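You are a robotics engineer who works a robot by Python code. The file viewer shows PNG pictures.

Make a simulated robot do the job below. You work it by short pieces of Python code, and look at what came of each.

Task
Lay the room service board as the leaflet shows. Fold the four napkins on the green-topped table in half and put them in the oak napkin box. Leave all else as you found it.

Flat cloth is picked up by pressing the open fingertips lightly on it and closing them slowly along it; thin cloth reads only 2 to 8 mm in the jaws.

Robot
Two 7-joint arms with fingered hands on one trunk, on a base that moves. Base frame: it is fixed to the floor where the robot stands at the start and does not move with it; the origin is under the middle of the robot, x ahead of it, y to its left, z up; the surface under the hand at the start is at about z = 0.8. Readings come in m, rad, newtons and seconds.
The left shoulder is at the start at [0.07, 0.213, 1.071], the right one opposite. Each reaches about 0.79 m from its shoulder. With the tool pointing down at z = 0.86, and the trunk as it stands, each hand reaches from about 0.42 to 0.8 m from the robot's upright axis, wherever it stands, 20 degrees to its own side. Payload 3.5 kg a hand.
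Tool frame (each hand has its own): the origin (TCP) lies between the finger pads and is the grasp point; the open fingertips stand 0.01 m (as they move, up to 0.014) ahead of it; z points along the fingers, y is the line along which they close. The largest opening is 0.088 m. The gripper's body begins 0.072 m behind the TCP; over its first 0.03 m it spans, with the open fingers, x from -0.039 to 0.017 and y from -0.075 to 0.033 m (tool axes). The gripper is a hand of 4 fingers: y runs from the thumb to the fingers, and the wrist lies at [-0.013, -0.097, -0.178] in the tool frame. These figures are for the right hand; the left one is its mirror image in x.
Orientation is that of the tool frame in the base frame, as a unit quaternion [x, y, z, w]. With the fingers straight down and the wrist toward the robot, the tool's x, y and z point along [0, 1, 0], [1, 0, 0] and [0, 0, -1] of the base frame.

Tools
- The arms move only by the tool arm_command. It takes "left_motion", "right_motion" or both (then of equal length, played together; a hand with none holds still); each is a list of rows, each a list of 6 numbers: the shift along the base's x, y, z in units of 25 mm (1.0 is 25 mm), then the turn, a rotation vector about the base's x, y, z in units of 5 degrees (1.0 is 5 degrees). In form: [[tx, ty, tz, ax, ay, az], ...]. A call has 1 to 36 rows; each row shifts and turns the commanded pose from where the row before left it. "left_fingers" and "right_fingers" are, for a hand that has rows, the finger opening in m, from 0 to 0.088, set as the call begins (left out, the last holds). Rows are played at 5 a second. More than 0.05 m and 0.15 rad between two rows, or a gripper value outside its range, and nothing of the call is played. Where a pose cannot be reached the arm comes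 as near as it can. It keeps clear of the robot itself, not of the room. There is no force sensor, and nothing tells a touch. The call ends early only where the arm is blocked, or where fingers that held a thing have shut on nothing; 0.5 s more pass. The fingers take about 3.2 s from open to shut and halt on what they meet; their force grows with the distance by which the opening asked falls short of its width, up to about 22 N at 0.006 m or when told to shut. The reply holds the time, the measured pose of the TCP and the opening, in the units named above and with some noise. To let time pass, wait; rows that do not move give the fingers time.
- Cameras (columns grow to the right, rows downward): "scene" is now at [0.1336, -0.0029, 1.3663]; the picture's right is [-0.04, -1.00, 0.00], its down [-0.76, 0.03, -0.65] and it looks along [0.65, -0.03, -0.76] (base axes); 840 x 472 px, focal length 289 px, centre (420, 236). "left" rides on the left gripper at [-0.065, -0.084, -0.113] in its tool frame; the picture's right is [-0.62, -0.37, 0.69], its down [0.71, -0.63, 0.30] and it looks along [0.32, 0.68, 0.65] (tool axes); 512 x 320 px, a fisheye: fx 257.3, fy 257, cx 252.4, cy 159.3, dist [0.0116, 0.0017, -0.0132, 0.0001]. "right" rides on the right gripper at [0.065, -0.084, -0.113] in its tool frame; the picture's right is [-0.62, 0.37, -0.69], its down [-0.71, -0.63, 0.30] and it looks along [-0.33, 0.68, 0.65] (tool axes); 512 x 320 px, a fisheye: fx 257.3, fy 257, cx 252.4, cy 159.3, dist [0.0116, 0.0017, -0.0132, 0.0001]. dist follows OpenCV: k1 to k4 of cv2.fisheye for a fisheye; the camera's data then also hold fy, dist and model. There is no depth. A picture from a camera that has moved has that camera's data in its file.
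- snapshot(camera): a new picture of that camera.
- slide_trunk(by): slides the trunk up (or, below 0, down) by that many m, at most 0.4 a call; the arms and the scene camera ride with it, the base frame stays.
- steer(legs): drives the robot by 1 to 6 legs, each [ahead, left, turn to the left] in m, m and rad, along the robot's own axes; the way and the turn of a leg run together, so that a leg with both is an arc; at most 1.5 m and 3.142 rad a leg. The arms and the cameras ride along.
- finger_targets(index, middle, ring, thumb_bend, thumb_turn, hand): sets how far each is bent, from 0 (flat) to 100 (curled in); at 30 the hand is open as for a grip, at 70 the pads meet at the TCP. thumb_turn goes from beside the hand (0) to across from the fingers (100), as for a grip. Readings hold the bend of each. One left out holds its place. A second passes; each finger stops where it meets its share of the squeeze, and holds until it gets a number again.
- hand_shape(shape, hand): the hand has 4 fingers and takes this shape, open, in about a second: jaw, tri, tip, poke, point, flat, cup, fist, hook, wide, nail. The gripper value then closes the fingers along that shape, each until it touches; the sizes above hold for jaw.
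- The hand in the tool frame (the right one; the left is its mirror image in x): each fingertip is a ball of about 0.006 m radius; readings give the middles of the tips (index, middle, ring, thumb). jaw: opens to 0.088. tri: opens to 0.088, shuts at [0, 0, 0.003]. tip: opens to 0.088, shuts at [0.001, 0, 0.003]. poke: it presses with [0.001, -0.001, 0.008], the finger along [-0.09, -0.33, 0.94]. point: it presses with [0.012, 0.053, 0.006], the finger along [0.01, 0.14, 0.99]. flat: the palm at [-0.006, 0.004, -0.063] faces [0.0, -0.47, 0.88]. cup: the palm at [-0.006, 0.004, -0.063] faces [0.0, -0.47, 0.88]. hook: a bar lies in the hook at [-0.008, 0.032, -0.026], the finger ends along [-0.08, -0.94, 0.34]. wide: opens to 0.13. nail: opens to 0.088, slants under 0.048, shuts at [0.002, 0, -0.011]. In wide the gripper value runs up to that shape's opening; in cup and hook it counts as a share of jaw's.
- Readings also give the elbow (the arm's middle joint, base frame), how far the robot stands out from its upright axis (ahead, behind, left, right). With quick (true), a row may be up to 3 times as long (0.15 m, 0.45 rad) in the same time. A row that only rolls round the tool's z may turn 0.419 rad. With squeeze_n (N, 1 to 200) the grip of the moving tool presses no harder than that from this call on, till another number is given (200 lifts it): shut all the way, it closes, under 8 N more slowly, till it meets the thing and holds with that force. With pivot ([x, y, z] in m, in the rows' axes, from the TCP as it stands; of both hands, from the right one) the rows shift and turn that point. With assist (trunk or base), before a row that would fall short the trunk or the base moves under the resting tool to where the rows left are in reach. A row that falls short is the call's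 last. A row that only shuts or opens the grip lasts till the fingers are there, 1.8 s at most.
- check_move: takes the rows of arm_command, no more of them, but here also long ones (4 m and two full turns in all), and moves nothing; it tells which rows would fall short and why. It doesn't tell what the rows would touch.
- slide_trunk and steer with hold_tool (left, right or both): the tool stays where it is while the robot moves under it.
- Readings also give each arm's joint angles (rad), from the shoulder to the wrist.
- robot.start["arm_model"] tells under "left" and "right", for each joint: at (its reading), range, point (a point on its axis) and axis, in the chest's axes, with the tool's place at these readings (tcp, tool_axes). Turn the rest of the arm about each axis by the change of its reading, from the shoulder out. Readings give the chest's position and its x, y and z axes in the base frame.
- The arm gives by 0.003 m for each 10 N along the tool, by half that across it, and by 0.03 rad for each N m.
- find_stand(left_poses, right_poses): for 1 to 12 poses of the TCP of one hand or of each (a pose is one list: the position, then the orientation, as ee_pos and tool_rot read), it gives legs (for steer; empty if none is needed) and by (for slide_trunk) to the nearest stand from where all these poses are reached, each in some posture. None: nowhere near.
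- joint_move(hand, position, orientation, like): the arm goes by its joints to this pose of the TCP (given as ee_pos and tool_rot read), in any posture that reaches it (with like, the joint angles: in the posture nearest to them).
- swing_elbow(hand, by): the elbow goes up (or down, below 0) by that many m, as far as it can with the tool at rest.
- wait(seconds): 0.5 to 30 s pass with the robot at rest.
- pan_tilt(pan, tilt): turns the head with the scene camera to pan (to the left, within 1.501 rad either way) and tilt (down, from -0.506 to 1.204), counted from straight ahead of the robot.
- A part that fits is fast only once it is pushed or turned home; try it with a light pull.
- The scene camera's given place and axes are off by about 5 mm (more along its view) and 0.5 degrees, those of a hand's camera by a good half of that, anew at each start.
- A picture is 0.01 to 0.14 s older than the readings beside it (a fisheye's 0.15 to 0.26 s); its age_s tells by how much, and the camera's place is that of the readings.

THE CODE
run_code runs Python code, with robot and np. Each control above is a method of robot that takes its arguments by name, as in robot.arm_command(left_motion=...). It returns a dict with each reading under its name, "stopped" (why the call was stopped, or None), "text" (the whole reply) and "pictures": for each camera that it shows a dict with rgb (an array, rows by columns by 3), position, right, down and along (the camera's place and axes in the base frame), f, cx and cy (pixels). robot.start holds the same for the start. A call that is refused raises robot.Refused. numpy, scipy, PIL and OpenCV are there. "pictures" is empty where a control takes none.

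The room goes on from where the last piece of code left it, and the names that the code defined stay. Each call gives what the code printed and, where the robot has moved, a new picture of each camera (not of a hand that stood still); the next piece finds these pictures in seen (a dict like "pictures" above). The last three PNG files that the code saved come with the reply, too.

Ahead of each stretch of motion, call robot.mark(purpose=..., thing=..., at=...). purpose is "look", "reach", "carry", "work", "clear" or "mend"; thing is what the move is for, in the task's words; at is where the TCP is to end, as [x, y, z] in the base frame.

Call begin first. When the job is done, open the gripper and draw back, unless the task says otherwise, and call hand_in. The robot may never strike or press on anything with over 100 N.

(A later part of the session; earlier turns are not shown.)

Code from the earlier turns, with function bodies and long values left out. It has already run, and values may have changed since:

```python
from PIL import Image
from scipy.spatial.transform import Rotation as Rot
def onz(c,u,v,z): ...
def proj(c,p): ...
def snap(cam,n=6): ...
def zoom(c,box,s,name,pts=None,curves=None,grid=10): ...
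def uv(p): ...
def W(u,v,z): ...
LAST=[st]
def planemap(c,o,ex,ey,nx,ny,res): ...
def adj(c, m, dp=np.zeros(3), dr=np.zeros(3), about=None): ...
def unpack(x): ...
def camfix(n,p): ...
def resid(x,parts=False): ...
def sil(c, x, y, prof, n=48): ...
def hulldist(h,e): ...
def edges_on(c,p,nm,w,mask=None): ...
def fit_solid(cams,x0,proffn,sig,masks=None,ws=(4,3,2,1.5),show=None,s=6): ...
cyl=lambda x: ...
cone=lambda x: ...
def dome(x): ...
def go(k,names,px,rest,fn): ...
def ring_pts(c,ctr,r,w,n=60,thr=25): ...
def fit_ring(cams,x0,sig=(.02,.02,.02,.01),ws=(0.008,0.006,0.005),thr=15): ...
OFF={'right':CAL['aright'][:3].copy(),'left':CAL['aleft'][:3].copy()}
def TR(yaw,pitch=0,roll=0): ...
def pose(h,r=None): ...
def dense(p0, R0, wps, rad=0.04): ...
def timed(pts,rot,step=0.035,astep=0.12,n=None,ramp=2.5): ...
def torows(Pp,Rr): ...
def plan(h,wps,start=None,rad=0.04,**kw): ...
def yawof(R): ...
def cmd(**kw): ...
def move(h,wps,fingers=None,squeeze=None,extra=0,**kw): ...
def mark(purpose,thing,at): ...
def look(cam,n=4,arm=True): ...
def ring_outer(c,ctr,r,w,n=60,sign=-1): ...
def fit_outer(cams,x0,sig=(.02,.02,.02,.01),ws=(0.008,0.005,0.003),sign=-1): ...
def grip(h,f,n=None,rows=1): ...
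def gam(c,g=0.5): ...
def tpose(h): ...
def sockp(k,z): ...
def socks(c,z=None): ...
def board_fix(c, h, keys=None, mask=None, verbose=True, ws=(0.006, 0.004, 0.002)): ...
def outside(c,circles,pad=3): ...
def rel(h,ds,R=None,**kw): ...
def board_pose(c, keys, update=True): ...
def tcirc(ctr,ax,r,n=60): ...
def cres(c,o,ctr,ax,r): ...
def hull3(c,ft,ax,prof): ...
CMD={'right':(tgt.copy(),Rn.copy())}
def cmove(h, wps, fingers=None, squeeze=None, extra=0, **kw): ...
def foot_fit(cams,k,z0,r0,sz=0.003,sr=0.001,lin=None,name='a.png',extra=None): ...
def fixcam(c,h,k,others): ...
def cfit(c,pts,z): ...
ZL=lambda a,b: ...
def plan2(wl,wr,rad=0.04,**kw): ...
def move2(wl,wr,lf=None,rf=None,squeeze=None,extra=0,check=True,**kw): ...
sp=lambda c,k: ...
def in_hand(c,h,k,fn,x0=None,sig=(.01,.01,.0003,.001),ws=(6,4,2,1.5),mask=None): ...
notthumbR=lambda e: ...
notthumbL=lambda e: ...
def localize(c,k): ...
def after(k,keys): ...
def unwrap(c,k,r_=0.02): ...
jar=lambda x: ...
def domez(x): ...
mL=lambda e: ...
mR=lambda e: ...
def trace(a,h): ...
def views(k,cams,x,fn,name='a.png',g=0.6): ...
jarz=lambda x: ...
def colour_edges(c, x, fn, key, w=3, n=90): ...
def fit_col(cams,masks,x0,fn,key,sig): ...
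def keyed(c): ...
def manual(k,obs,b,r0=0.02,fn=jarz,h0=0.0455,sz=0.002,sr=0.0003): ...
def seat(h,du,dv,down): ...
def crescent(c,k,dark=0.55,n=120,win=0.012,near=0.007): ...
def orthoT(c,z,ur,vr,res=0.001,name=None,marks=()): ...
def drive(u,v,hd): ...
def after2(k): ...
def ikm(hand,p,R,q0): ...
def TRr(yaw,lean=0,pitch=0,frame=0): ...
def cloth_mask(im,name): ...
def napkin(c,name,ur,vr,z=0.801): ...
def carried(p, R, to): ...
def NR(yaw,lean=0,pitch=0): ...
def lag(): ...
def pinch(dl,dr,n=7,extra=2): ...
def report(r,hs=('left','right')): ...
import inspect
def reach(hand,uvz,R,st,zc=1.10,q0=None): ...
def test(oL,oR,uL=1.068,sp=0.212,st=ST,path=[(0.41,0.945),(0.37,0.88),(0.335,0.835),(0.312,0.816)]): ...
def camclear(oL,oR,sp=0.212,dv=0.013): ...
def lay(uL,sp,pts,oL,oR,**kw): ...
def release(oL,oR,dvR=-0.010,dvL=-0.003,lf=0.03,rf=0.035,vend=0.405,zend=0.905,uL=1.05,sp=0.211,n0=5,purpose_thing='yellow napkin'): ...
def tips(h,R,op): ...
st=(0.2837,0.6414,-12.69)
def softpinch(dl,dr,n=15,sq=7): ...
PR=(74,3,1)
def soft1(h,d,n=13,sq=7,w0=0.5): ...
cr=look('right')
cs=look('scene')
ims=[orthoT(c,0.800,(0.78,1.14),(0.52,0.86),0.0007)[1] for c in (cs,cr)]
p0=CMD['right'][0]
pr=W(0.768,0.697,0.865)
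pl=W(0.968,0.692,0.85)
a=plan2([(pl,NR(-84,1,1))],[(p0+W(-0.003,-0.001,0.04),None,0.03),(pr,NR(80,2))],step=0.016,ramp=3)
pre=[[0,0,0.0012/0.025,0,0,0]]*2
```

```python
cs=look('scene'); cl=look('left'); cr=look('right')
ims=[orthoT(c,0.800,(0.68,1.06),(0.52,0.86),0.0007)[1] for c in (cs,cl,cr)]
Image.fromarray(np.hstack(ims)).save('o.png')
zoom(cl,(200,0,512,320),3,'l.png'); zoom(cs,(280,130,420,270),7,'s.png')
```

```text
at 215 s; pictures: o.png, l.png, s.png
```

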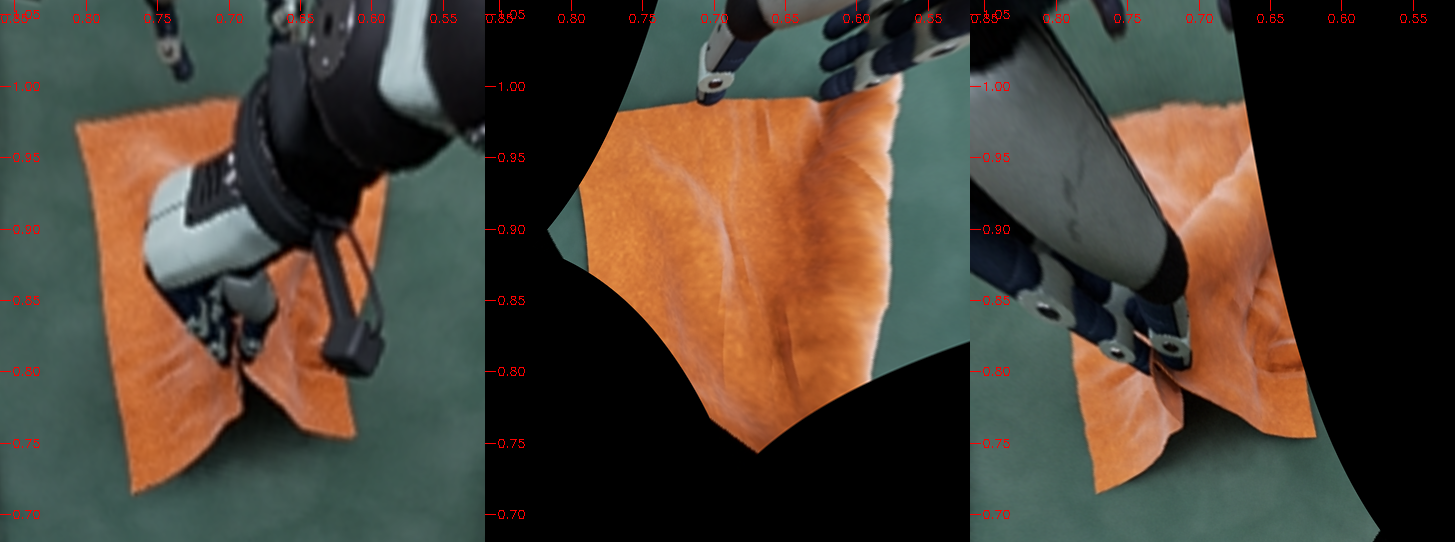

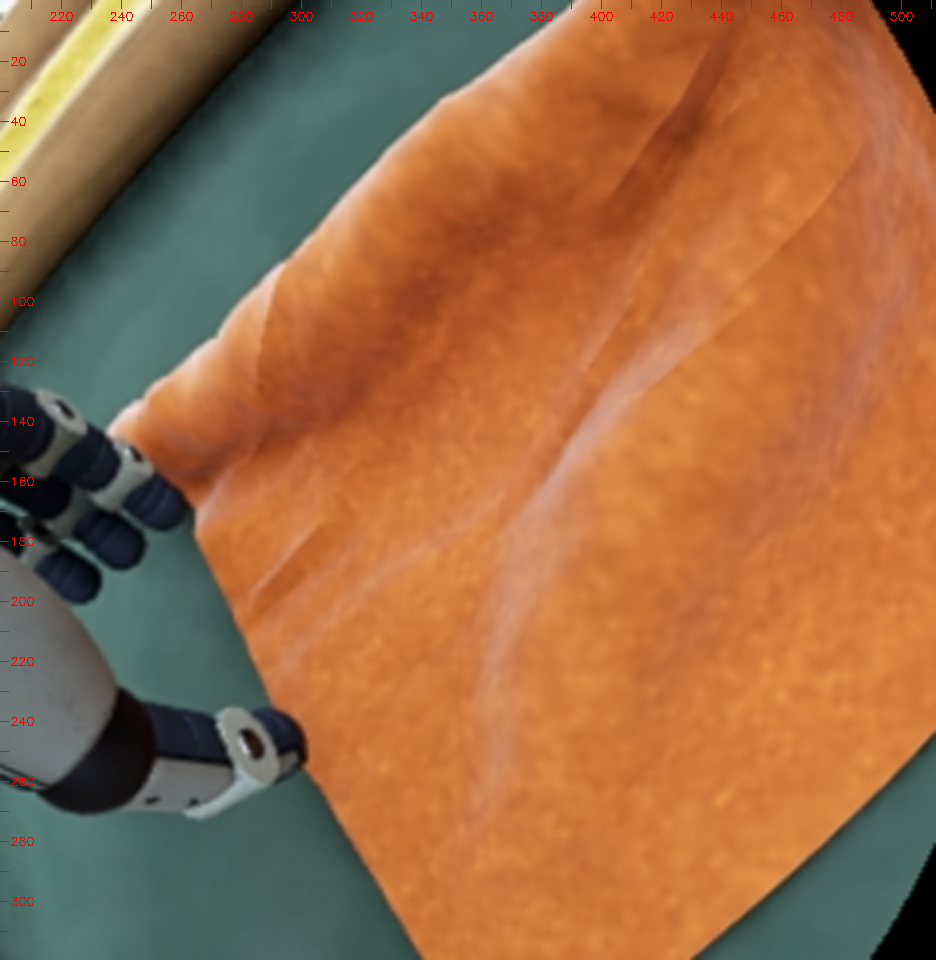

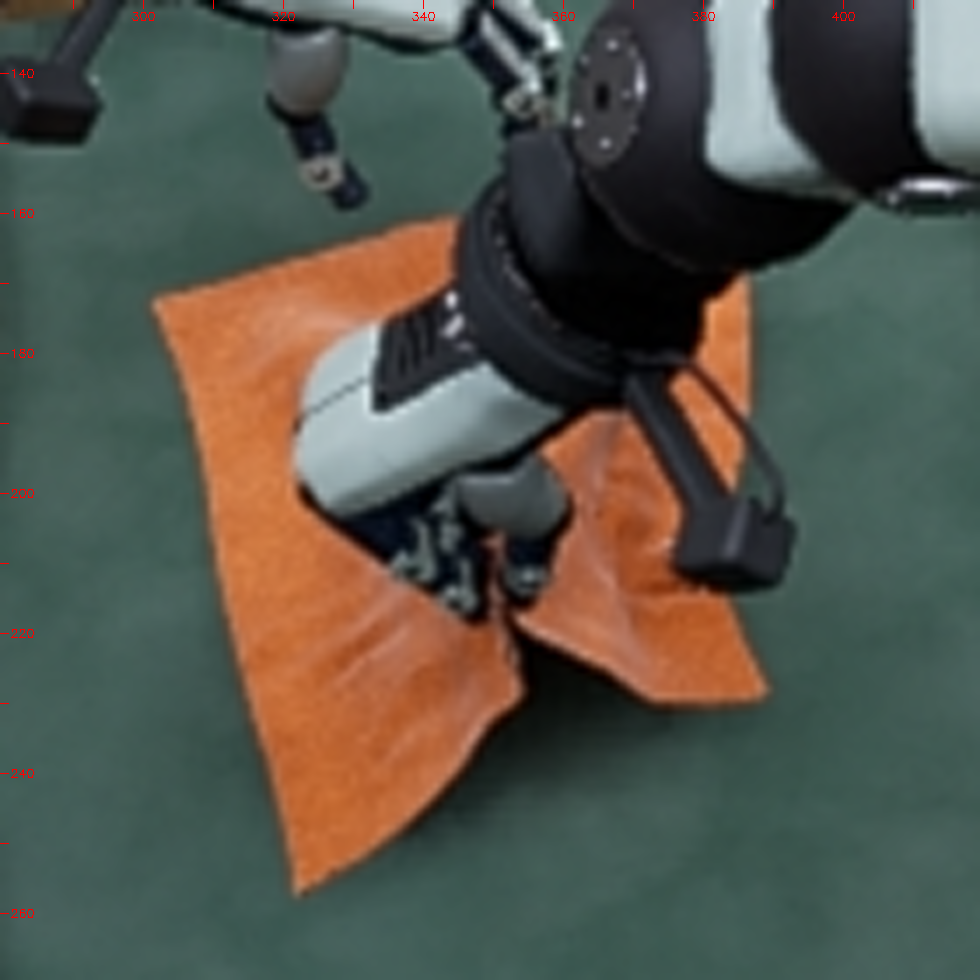

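```python
pl=W(0.969,0.678,0.8072)
mark('mend','orange napkin',pl)
r=cmove('left',[(pl+[0,0,0.02],None,0.015),(pl,None)],n=6,extra=1); lag()
```

```text
t 217.2 stopped None
left uvz [0.9698 0.6764 0.8094] yaw -84.0 tilt 1.5 gap 0.0505 q [1.634, 0.332, 0.696, 0.66, 0.094, -0.939, -1.627]
left lag mm [ 0.8 -1.6  2.2] [[-0.0054, 0.0315, 0.0034], [0.0097, 0.0313, 0.0026], [0.0, -0.0323, 0.0026]]
right lag mm [-0.4 -0.7  1. ] [[0.0059, -0.0034, 0.0025], [-0.0094, -0.0023, 0.0032], [-0.0004, -0.0141, 0.0018]]
at 217 s; pictures: scene, left
```

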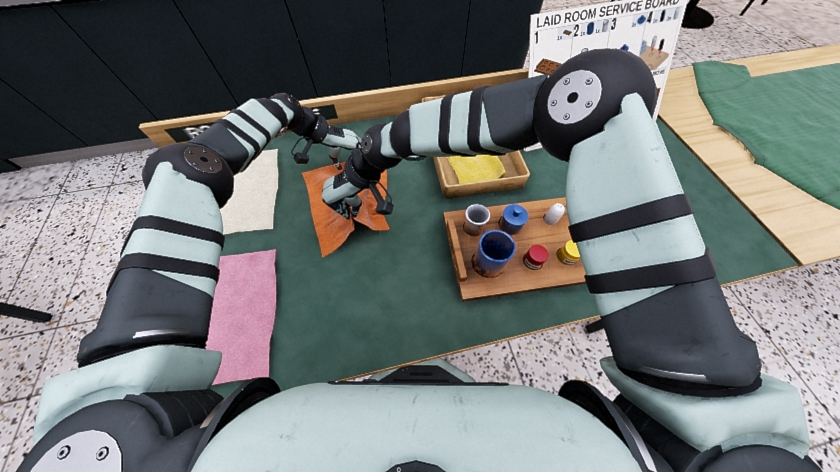

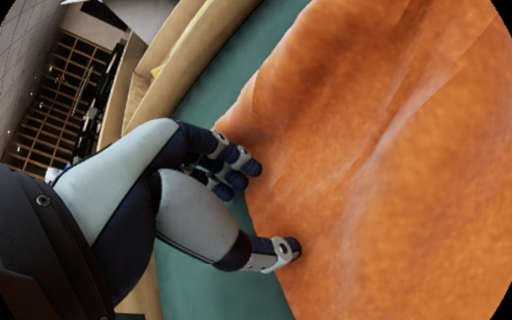

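```python
r=soft1('left',W(-0.002,0,0.0005),n=14,w0=0.0)
cl=look('left'); cs=look('scene'); zoom(cl,(200,110,360,290),5,'l.png')
ims=[orthoT(c,0.800,(0.68,1.06),(0.52,0.86),0.0007)[1] for c in (cs,cl)]
Image.fromarray(np.hstack(ims)).save('o.png')
```

```text
t 223.2 stopped None
left uvz [0.9679 0.6774 0.8091] yaw -84.0 tilt 1.5 gap 0.0 q [1.644, 0.342, 0.696, 0.688, 0.094, -0.925, -1.628]
left lag mm [ 0.9 -0.6  1.4] [[-0.0055, -0.0033, 0.002], [0.0089, -0.0022, 0.003], [0.0003, -0.0126, 0.0018]]
right lag mm [-0.5 -0.5  1.3] [[0.0059, -0.0034, 0.0025], [-0.0094, -0.0023, 0.0032], [-0.0004, -0.0141, 0.0018]]
[72.0, 72.0, 72.0, 62.0, 100.0]
at 223 s; pictures: scene, left, l.png, o.png
```

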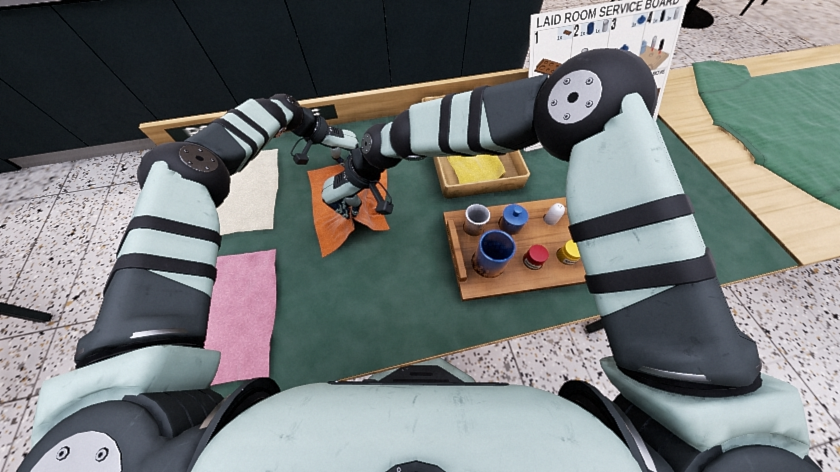

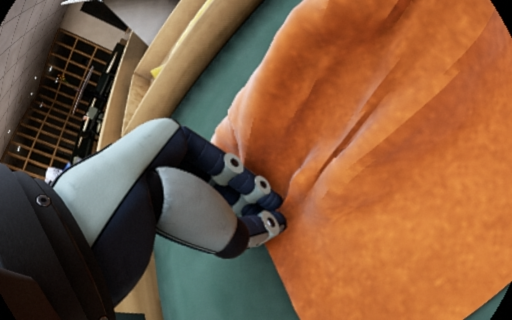

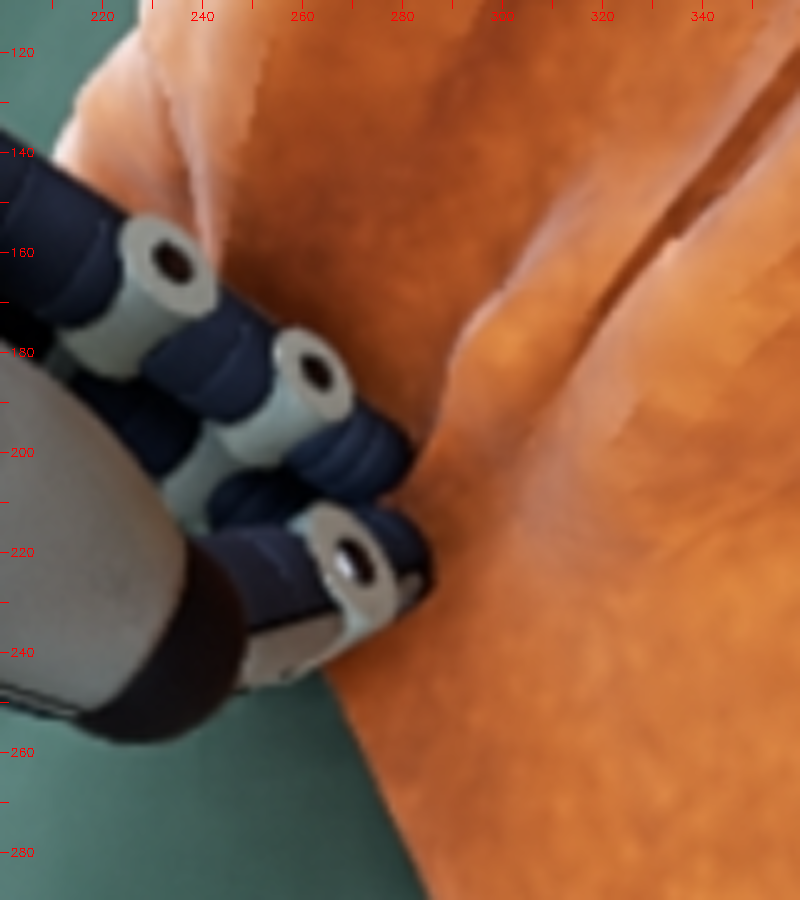

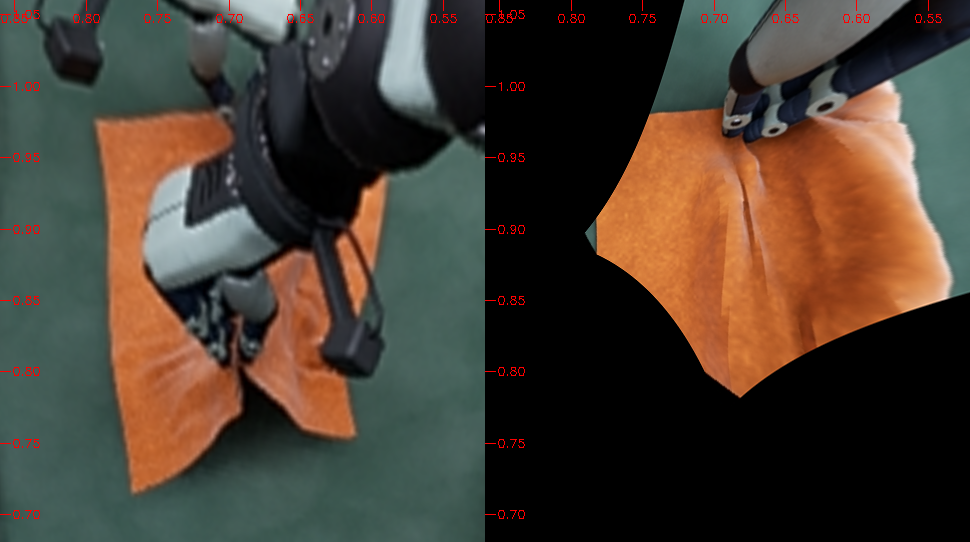

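```python
p0=CMD['left'][0]; pl=W(0.968,0.6705,0.8074)
mark('mend','orange napkin',pl)
d=pl-p0
zz=np.array([0.004,0.002,0,0,0,-0.002,-0.003,-0.001]); e=np.array([0,0.2,0.3,0.3,0.2,0,0,0])
rows=np.outer(e,d)+np.outer(zz,[0,0,1])
r=cmd(left_motion=np.hstack([rows/0.025,np.zeros((8,3))]).tolist(),left_fingers=0.034); CMD['left']=(pl,CMD['left'][1]); lag()
cl=look('left'); cs=look('scene'); zoom(cl,(200,110,360,290),5,'l.png')
ims=[orthoT(c,0.800,(0.68,1.06),(0.52,0.86),0.0007)[1] for c in (cs,cl)]
Image.fromarray(np.hstack(ims)).save('o.png')
```

```text
t 224.9 stopped None
left uvz [0.969  0.6703 0.8097] yaw -84.0 tilt 1.5 gap 0.0336 q [1.634, 0.321, 0.696, 0.661, 0.093, -0.932, -1.616]
left lag mm [ 1.  -0.2  2.3] [[-0.0052, 0.023, 0.0028], [0.0091, 0.0225, 0.0035], [0.0006, -0.0246, 0.0027]]
right lag mm [-0.7 -0.6  1.4] [[0.0059, -0.0034, 0.0025], [-0.0094, -0.0023, 0.0032], [-0.0004, -0.0141, 0.0018]]
at 225 s; pictures: scene, left, l.png, o.png
```

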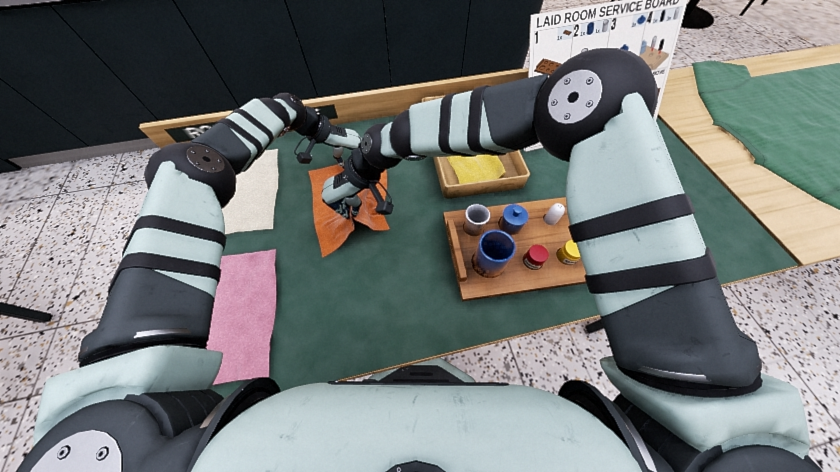

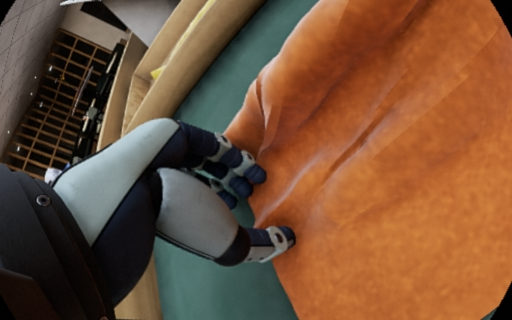

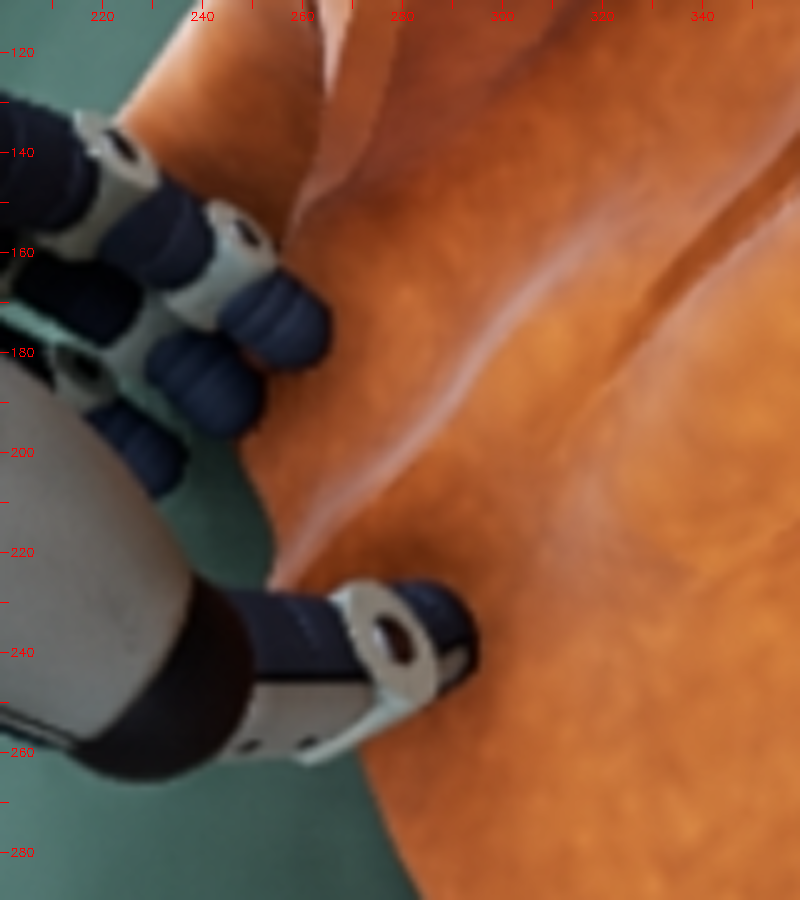

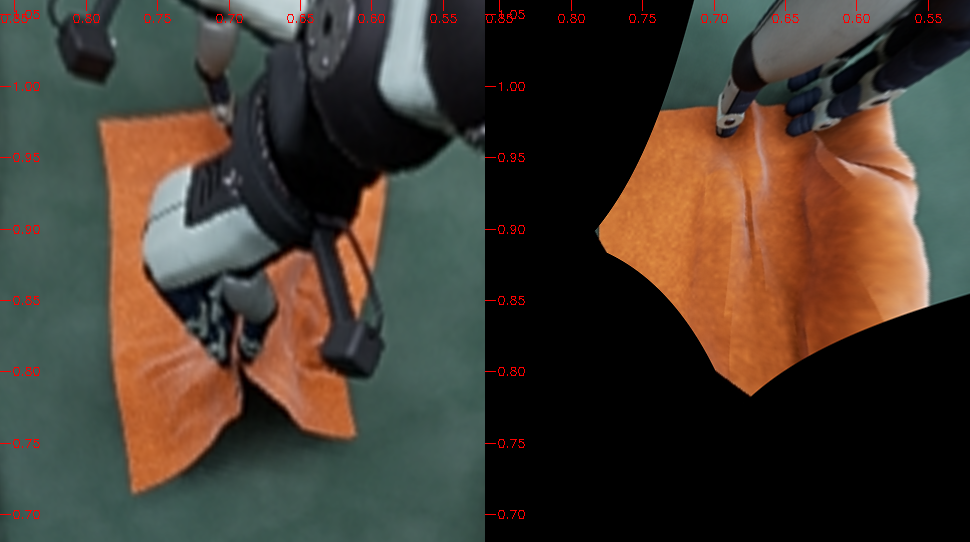

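```python
def overlay(h,c,box,s,name):
    r=LAST[0]; p,R=pose(h); raw=snap(h,1); cur=[]
    for t in r[h+'_fingertips']:
        P=p+R@np.array(t); d=P-raw['position']; d/=np.linalg.norm(d); a=np.cross(d,[0,0,1]); a/=np.linalg.norm(a); b=np.cross(d,a)
        cur.append([proj(raw,P+0.006*(np.cos(k)*a+np.sin(k)*b)) for k in np.linspace(0,2*np.pi,24)]+[proj(raw,P),proj(raw,P-[0,0,0.006])])
        print(np.r_[uv(P),P[2]].round(4))
    im=dict(c); im['rgb']=gam(c['rgb'],0.6) if True else c['rgb']
    zoom(im,box,s,name,curves=cur)
try: overlay('left',cl,(200,140,320,270),8,'l.png')
except Exception as e: print(e)
```

```text
[0.9647 0.6484 0.8068]
[0.9789 0.6503 0.8064]
[0.9922 0.6517 0.81  ]
[0.9655 0.6963 0.8063]
dictionary update sequence element #0 has length 512; 2 is required
at 225 s; pictures: none, as the robot has not moved
```

```python
def overlay(h,c,box,s,name):
    r=LAST[0]; p,R=pose(h); raw=snap(h,1); cur=[]
    for t in r[h+'_fingertips']:
        P=p+R@np.array(t); d=P-raw['position']; d/=np.linalg.norm(d); a=np.cross(d,[0,0,1]); a/=np.linalg.norm(a); b=np.cross(d,a)
        cur.append(proj(raw,[P+0.006*(np.cos(k)*a+np.sin(k)*b) for k in np.linspace(0,2*np.pi,24)]+[P,P-[0,0,0.006]]))
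    zoom(gam(c,0.6),box,s,name,curves=cur)
overlay('left',cl,(200,140,320,270),8,'l.png')
```

```text
at 225 s; pictures: l.png
```

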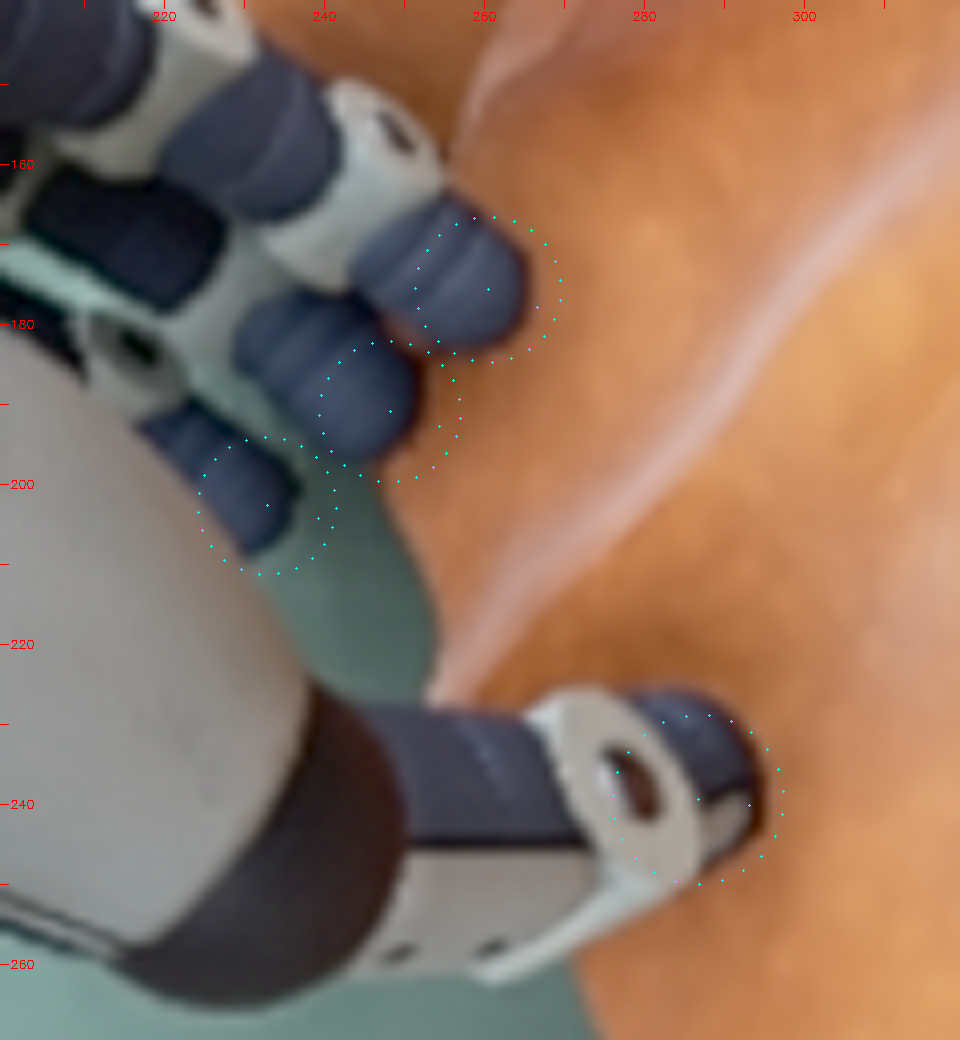

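```python
def avgpose(h,n=8):
    P=[];Q=[];T=[]
    for i in range(n):
        r=robot.snapshot(camera=h)
        if h+'_ee_pos' not in r: print(r.keys()); return
        P.append(r[h+'_ee_pos']);Q.append(r[h+'_tool_rot']);T.append(r[h+'_fingertips'])
    P=np.array(P); R=Rot.from_quat(Q).mean().as_matrix(); p=P.mean(0)+OFF[h]; T=np.mean(T,0)
    dR=Rot.from_matrix(CMD[h][1].T@R).as_rotvec()
    print(h,'z %.4f sd %.4f lag %.1f rot lag (tool xyz, deg)'%(p[2],P[:,2].std(),(p[2]-CMD[h][0][2])*1e3),np.degrees(dR).round(2),'tip z',[round(float((p+R@t)[2]),4) for t in T])
avgpose('left')
pl=CMD['left'][0]+[0,0,-0.0004]; R1=NR(-84,0.5,-1.5)
r=cmove('left',[(pl,R1)],n=2); avgpose('left')
```

```text
dict_keys(['stopped', 'text', 'taken', 'pictures'])
t 225.5 stopped None
left uvz [0.9695 0.6698 0.8098] yaw -84.1 tilt 1.4 gap 0.0338 q [1.628, 0.281, 0.668, 0.606, 0.113, -0.972, -1.602]
dict_keys(['stopped', 'text', 'taken', 'pictures'])
at 226 s; pictures: scene
```

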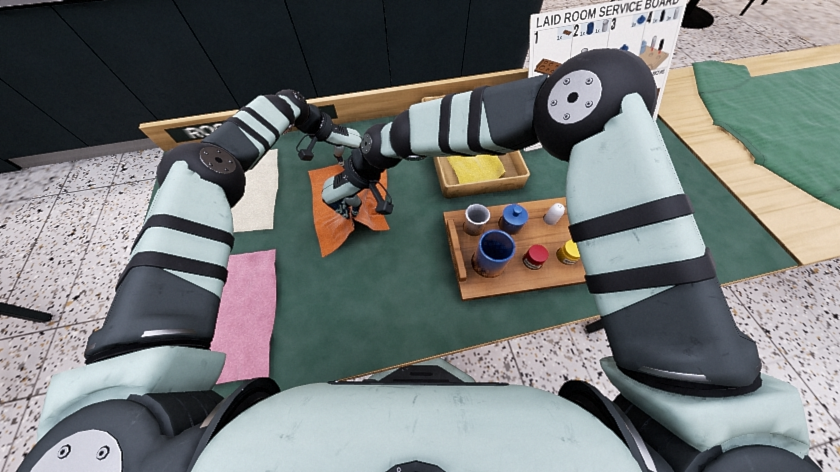

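```python
def pushpinch(h,shift,R1=None,dz=0.0,du=0.0,n=8,extra=3,sq=7):
    p0,R0=CMD[h]; R1=R0 if R1 is None else R1
    y=R1[:,1].copy(); y[2]=0; y/=np.linalg.norm(y)
    d=y*shift+W(du,0,0); rows=np.zeros((n+extra,6)); rows[:n,:3]=d/n/0.025
    rows[0,2]+=dz/0.025; rows[0,3:]=np.degrees(Rot.from_matrix(R1@R0.T).as_rotvec())/5
    r=cmd(**{h+'_motion':rows.tolist(),h+'_fingers':0.0,'squeeze_n':sq})
    CMD[h]=(p0+d+[0,0,dz],R1) if not r['stopped'] else tpose(h); lag(); print(r[h+'_bend']); return r
mark('mend','orange napkin',W(0.968,0.647,0.807))
r=pushpinch('left',0.023,NR(-84,0.5,-0.3),dz=0.0,du=-0.003)
cl=look('left'); cs=look('scene'); zoom(cl,(200,110,360,290),5,'l.png')
ims=[orthoT(c,0.800,(0.68,1.06),(0.52,0.86),0.0007)[1] for c in (cs,cl)]
Image.fromarray(np.hstack(ims)).save('o.png')
```

```text
t 227.9 stopped None
left uvz [0.9684 0.6489 0.8084] yaw -84.1 tilt 0.7 gap 0.0029 q [1.611, 0.244, 0.686, 0.579, 0.106, -0.962, -1.58]
left lag mm [1.  1.2 1.4] [[-0.0058, -0.003, 0.0019], [0.0095, -0.0016, 0.003], [0.0001, -0.014, 0.0021]]
right lag mm [-0.4 -0.2  1.1] [[0.0059, -0.0034, 0.0025], [-0.0094, -0.0023, 0.0032], [-0.0004, -0.0141, 0.0018]]
[72.0, 72.0, 72.0, 61.0, 100.0]
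at 228 s; pictures: scene, left, l.png, o.png
```

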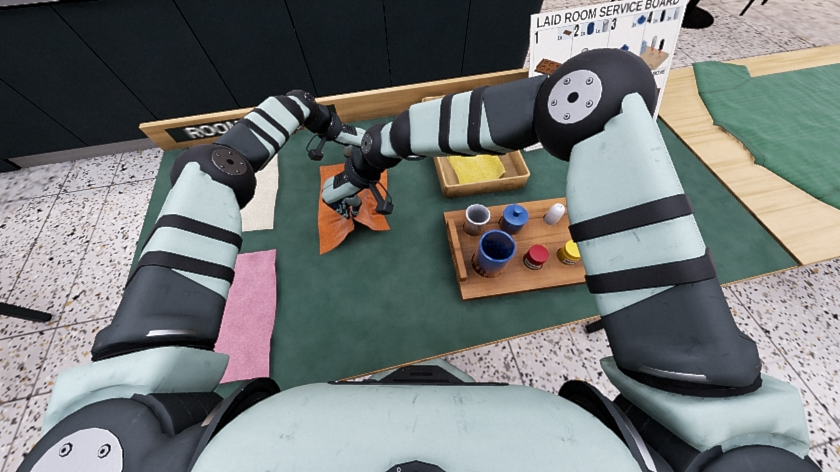

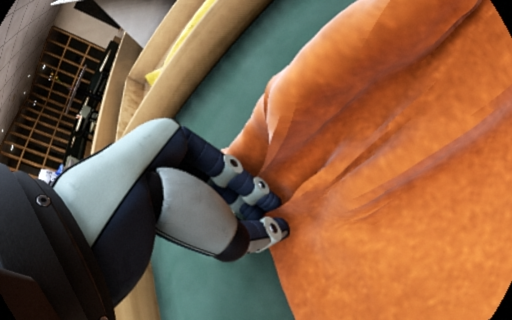

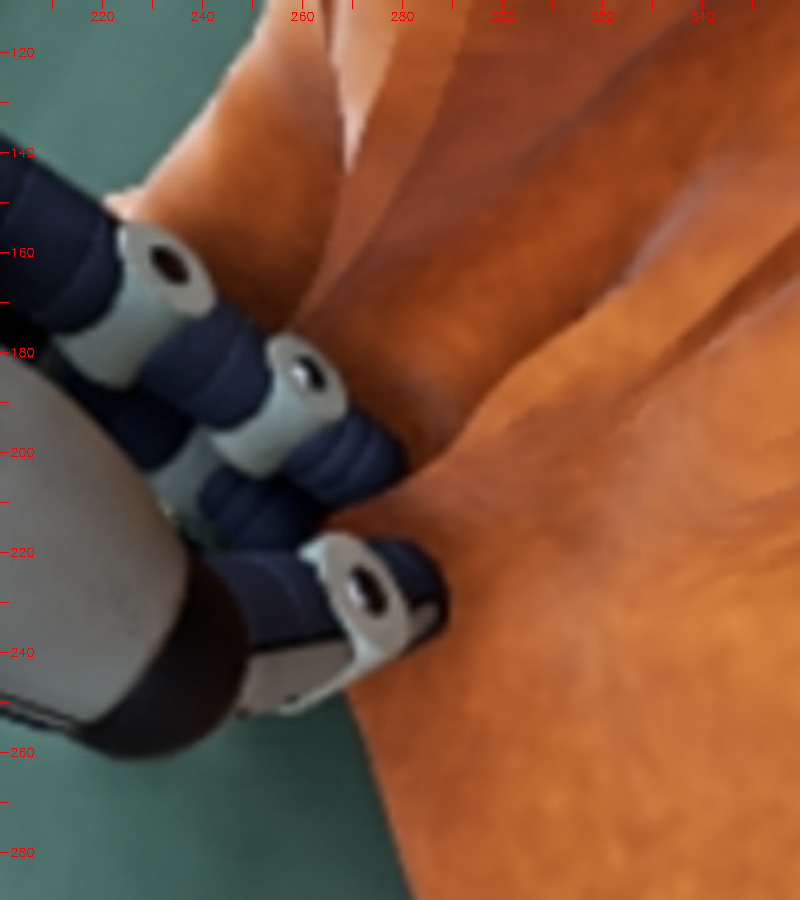

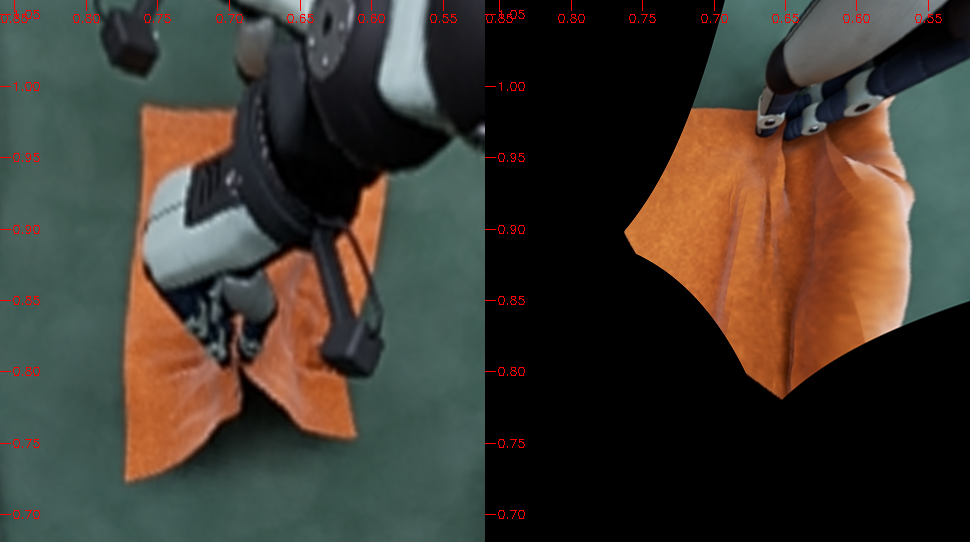

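```python
p0=CMD['left'][0]; pl=W(0.975,0.672,0.866)
mark('work','orange napkin',pl)
a=plan2([(p0+W(0,0.001,0.025),None,0.02),(pl,NR(-84,1,0))],[(CMD['right'][0]+[0,0,0.0001],None)],step=0.014,ramp=3)
rows=[[0,0,0.001/0.025,0,0,0]]*2+a['left_motion']
r=cmd(left_motion=rows,left_fingers=0.0,squeeze_n=12); CMD['left']=(pl+[0,0,0.002],NR(-84,1,0)); lag()
cl=look('left'); zoom(cl,(200,110,360,290),5,'l.png')
```

```text
t 230.6 stopped None
left uvz [0.9757 0.6728 0.8678] yaw -84.1 tilt 1.2 gap 0.0 q [1.761, 0.319, 0.656, 0.689, 0.119, -1.002, -1.567]
left lag mm [ 0.7  0.8 -0.2] [[-0.0055, -0.0024, 0.002], [0.0104, -0.0022, 0.0023], [0.0014, -0.0117, 0.0014]]
right lag mm [-0.3 -0.3  1. ] [[0.0059, -0.0034, 0.0025], [-0.0094, -0.0023, 0.0032], [-0.0004, -0.0141, 0.0018]]
at 231 s; pictures: scene, left, l.png
```

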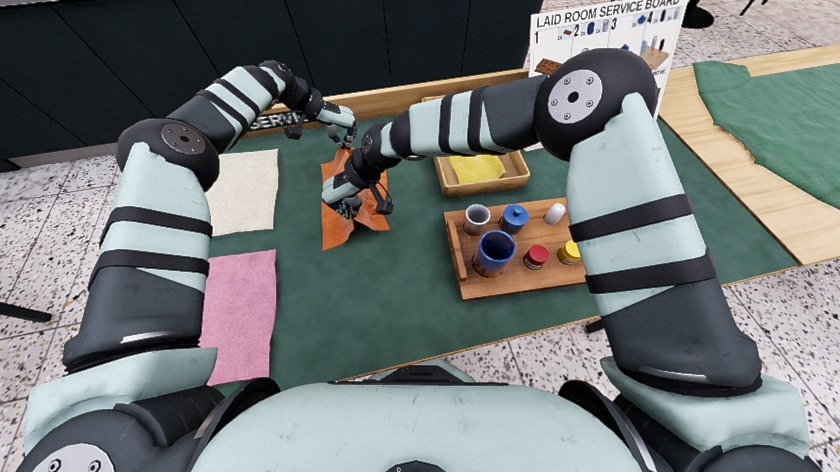

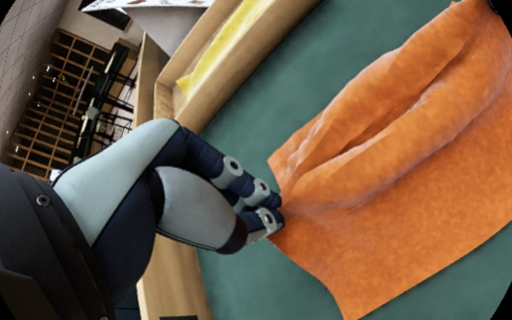

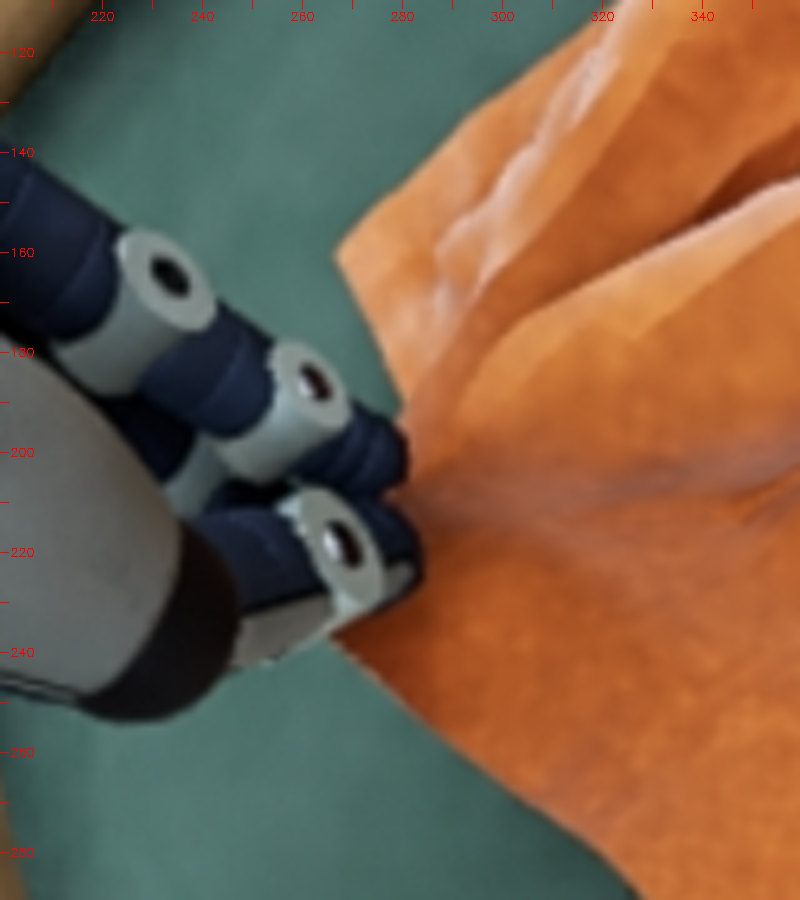

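```python
cs=look('scene'); cl=look('left'); cr=look('right')
ims=[orthoT(c,0.800,(0.68,1.06),(0.52,0.86),0.0007)[1] for c in (cs,cl,cr)]
Image.fromarray(np.hstack(ims)).save('o.png')
pL,RL=tpose('left'); pR,RR=tpose('right'); gL=pL+RL@[0,-0.007,0.003]; gR=pR+RR@[0,-0.008,0.003]
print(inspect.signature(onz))
for nm,c,px,g in (('far right',cl,(266.5,160.5),gL),('far left',cl,(345,322),gL)):
    P=onz(c,*px,0.80); print(nm,uv(P),np.linalg.norm(P-g))
print(uv(gL),uv(gR),np.linalg.norm(gL-gR))
zoom(cs,(300,120,420,270),7,'s.png'); zoom(cl,(200,0,512,320),3,'l.png')
```

```text
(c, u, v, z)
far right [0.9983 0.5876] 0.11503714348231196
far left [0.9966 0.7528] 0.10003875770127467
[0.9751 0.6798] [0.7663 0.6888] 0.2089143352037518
at 231 s; pictures: o.png, s.png, l.png
```

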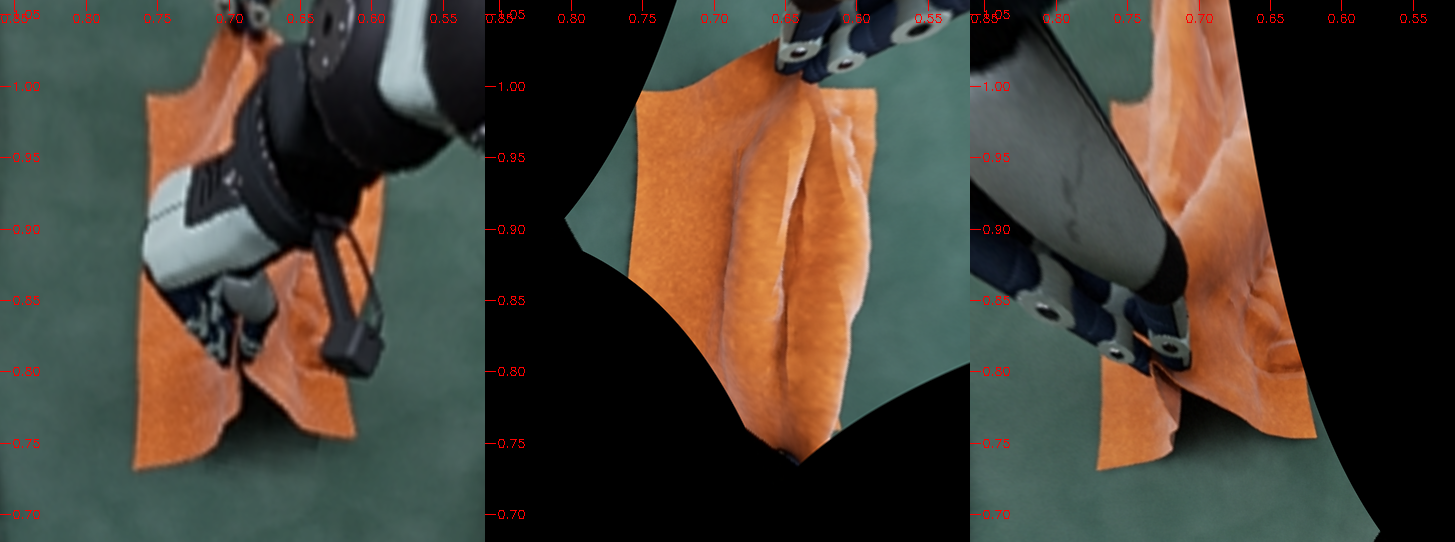

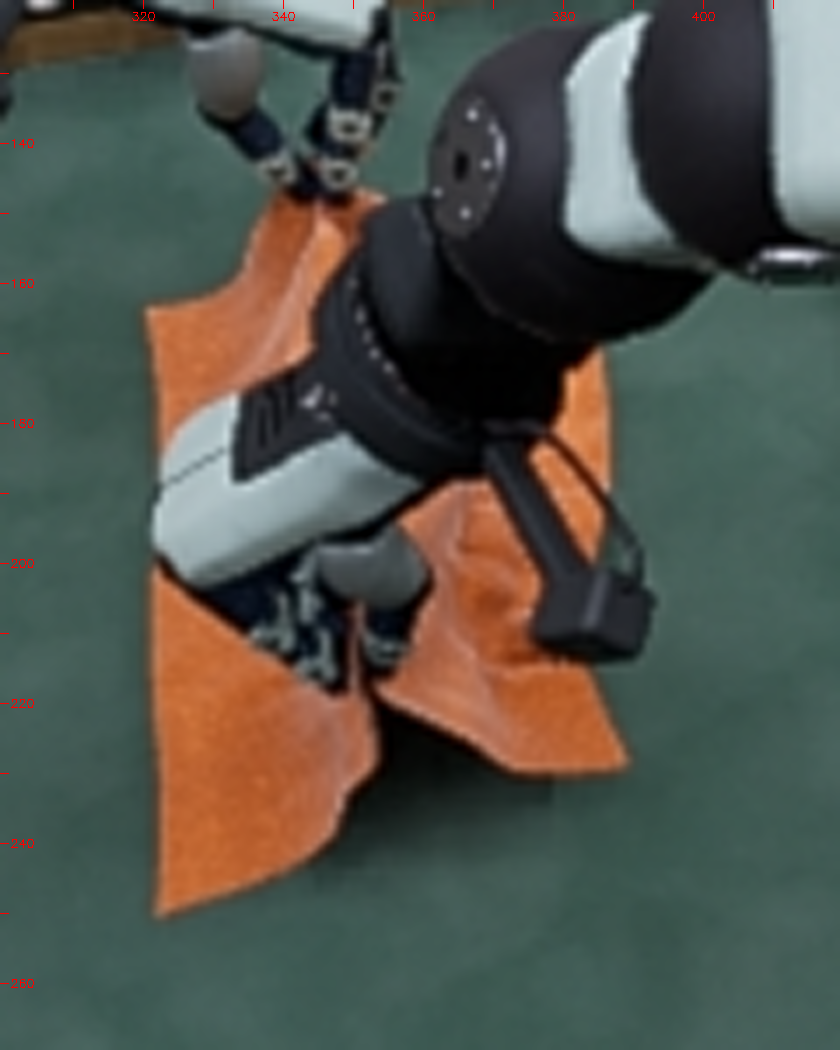

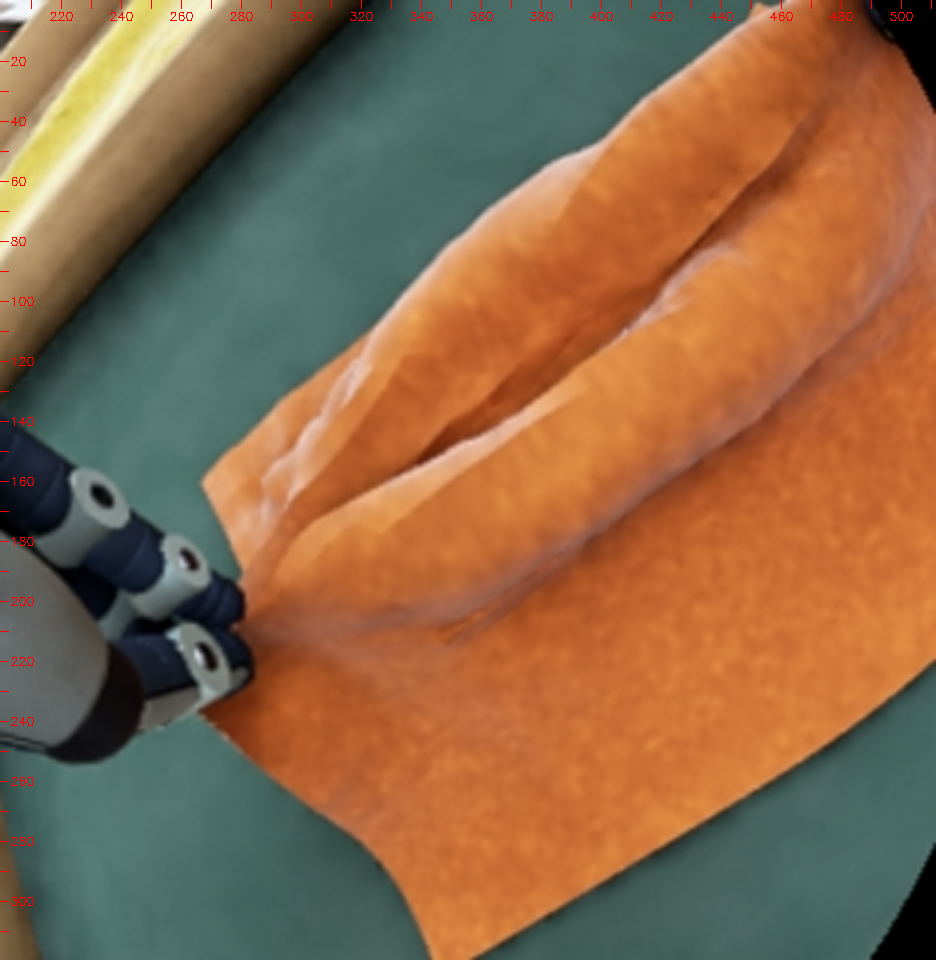

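```python
ST=(0.288,0.355,-13.3); OL=(-77,34,5); OR=(80,12); UL=1.066; SP=0.217
# the pinch points lie 7 mm to the thumb's side of each TCP
pl=W(UL,0.413-0.0065-0.005,0.942); pr=W(UL-SP,0.413+0.0065+0.003,0.942)
wl=carried(pl,NR(*OL),ST); wr=carried(pr,NR(*OR),ST)
print(uv(wl[0]),uv(wr[0]),np.linalg.norm((wl[0]+wl[1]@[0,-0.007,0.003])-(wr[0]+wr[1]@[0,-0.008,0.003])))
ml=CMD['left'][0]+W(0.02,0.006,0.07); mr=CMD['right'][0]+W(0.014,0.004,0.07)
a=plan2([(ml,None,0.05),wl],[(mr,None,0.05),wr],step=0.018,astep=0.08,ramp=3)
tl,tr=trace(a,'left'),trace(a,'right'); print(np.linalg.norm(tl-tr,axis=1).round(4)); print(robot.check_move(**a)['text'][:300])
```

```text
[1.0611 0.6963] [0.8439 0.715 ] 0.21797370357573262
[0.2088 0.2096 0.2109 0.2127 0.2145 0.216  0.2169 0.2175 0.2179 0.218 ]
every row is in reach
left fingertips at the last pose, as now bent (base frame): [[1.237, 0.273, 0.937], [1.25, 0.272, 0.945], [1.259, 0.27, 0.954], [1.243, 0.281, 0.94]]
right fingertips at the last pose, as now bent (base frame): [[1.037, 0.361, 0.938], [1.051, 0.354, 0.94], [1.062, 0.349, 0.946]
at 231 s; pictures: scene
```

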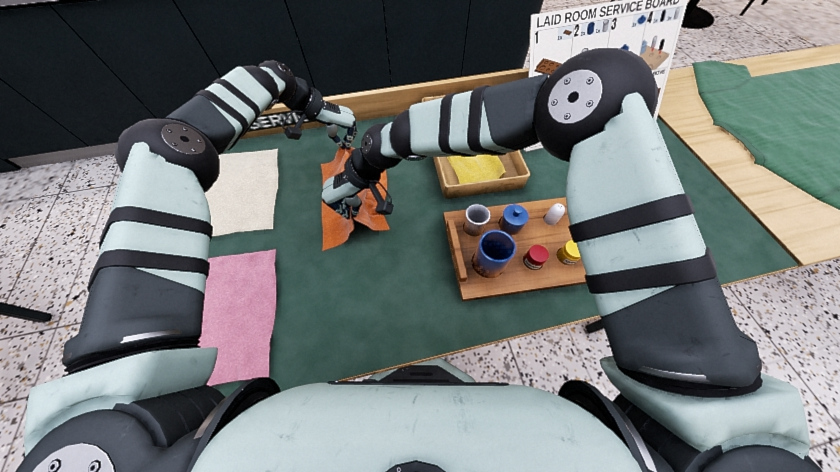

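```python
SP=0.215; pr=W(UL-SP,0.413+0.0065+0.003,0.942); wr=carried(pr,NR(*OR),ST)
mark('work','orange napkin',wl[0])
r=move2([(ml,None,0.05),wl],[(mr,None,0.05),wr],step=0.015,astep=0.07,ramp=3); lag()
```

```text
t 233.9 stopped None
left uvz [1.0611 0.6966 0.9414] yaw -76.3 tilt 34.1 gap 0.0 q [1.944, 0.464, 0.696, 1.005, 0.119, -0.356, -1.796]
right uvz [0.8456 0.7149 0.9429] yaw 80.6 tilt 11.8 gap 0.0 q [2.093, -0.274, 0.766, 1.084, 0.044, -0.588, -1.23]
left lag mm [-0.   0.3 -0.6] [[-0.0055, -0.0024, 0.002], [0.0104, -0.0022, 0.0023], [0.0014, -0.0117, 0.0014]]
right lag mm [-0.3 -0.1  0.9] [[0.0059, -0.0034, 0.0025], [-0.0094, -0.0023, 0.0032], [0.0002, -0.013, 0.001]]
at 234 s; pictures: scene, right, left
```

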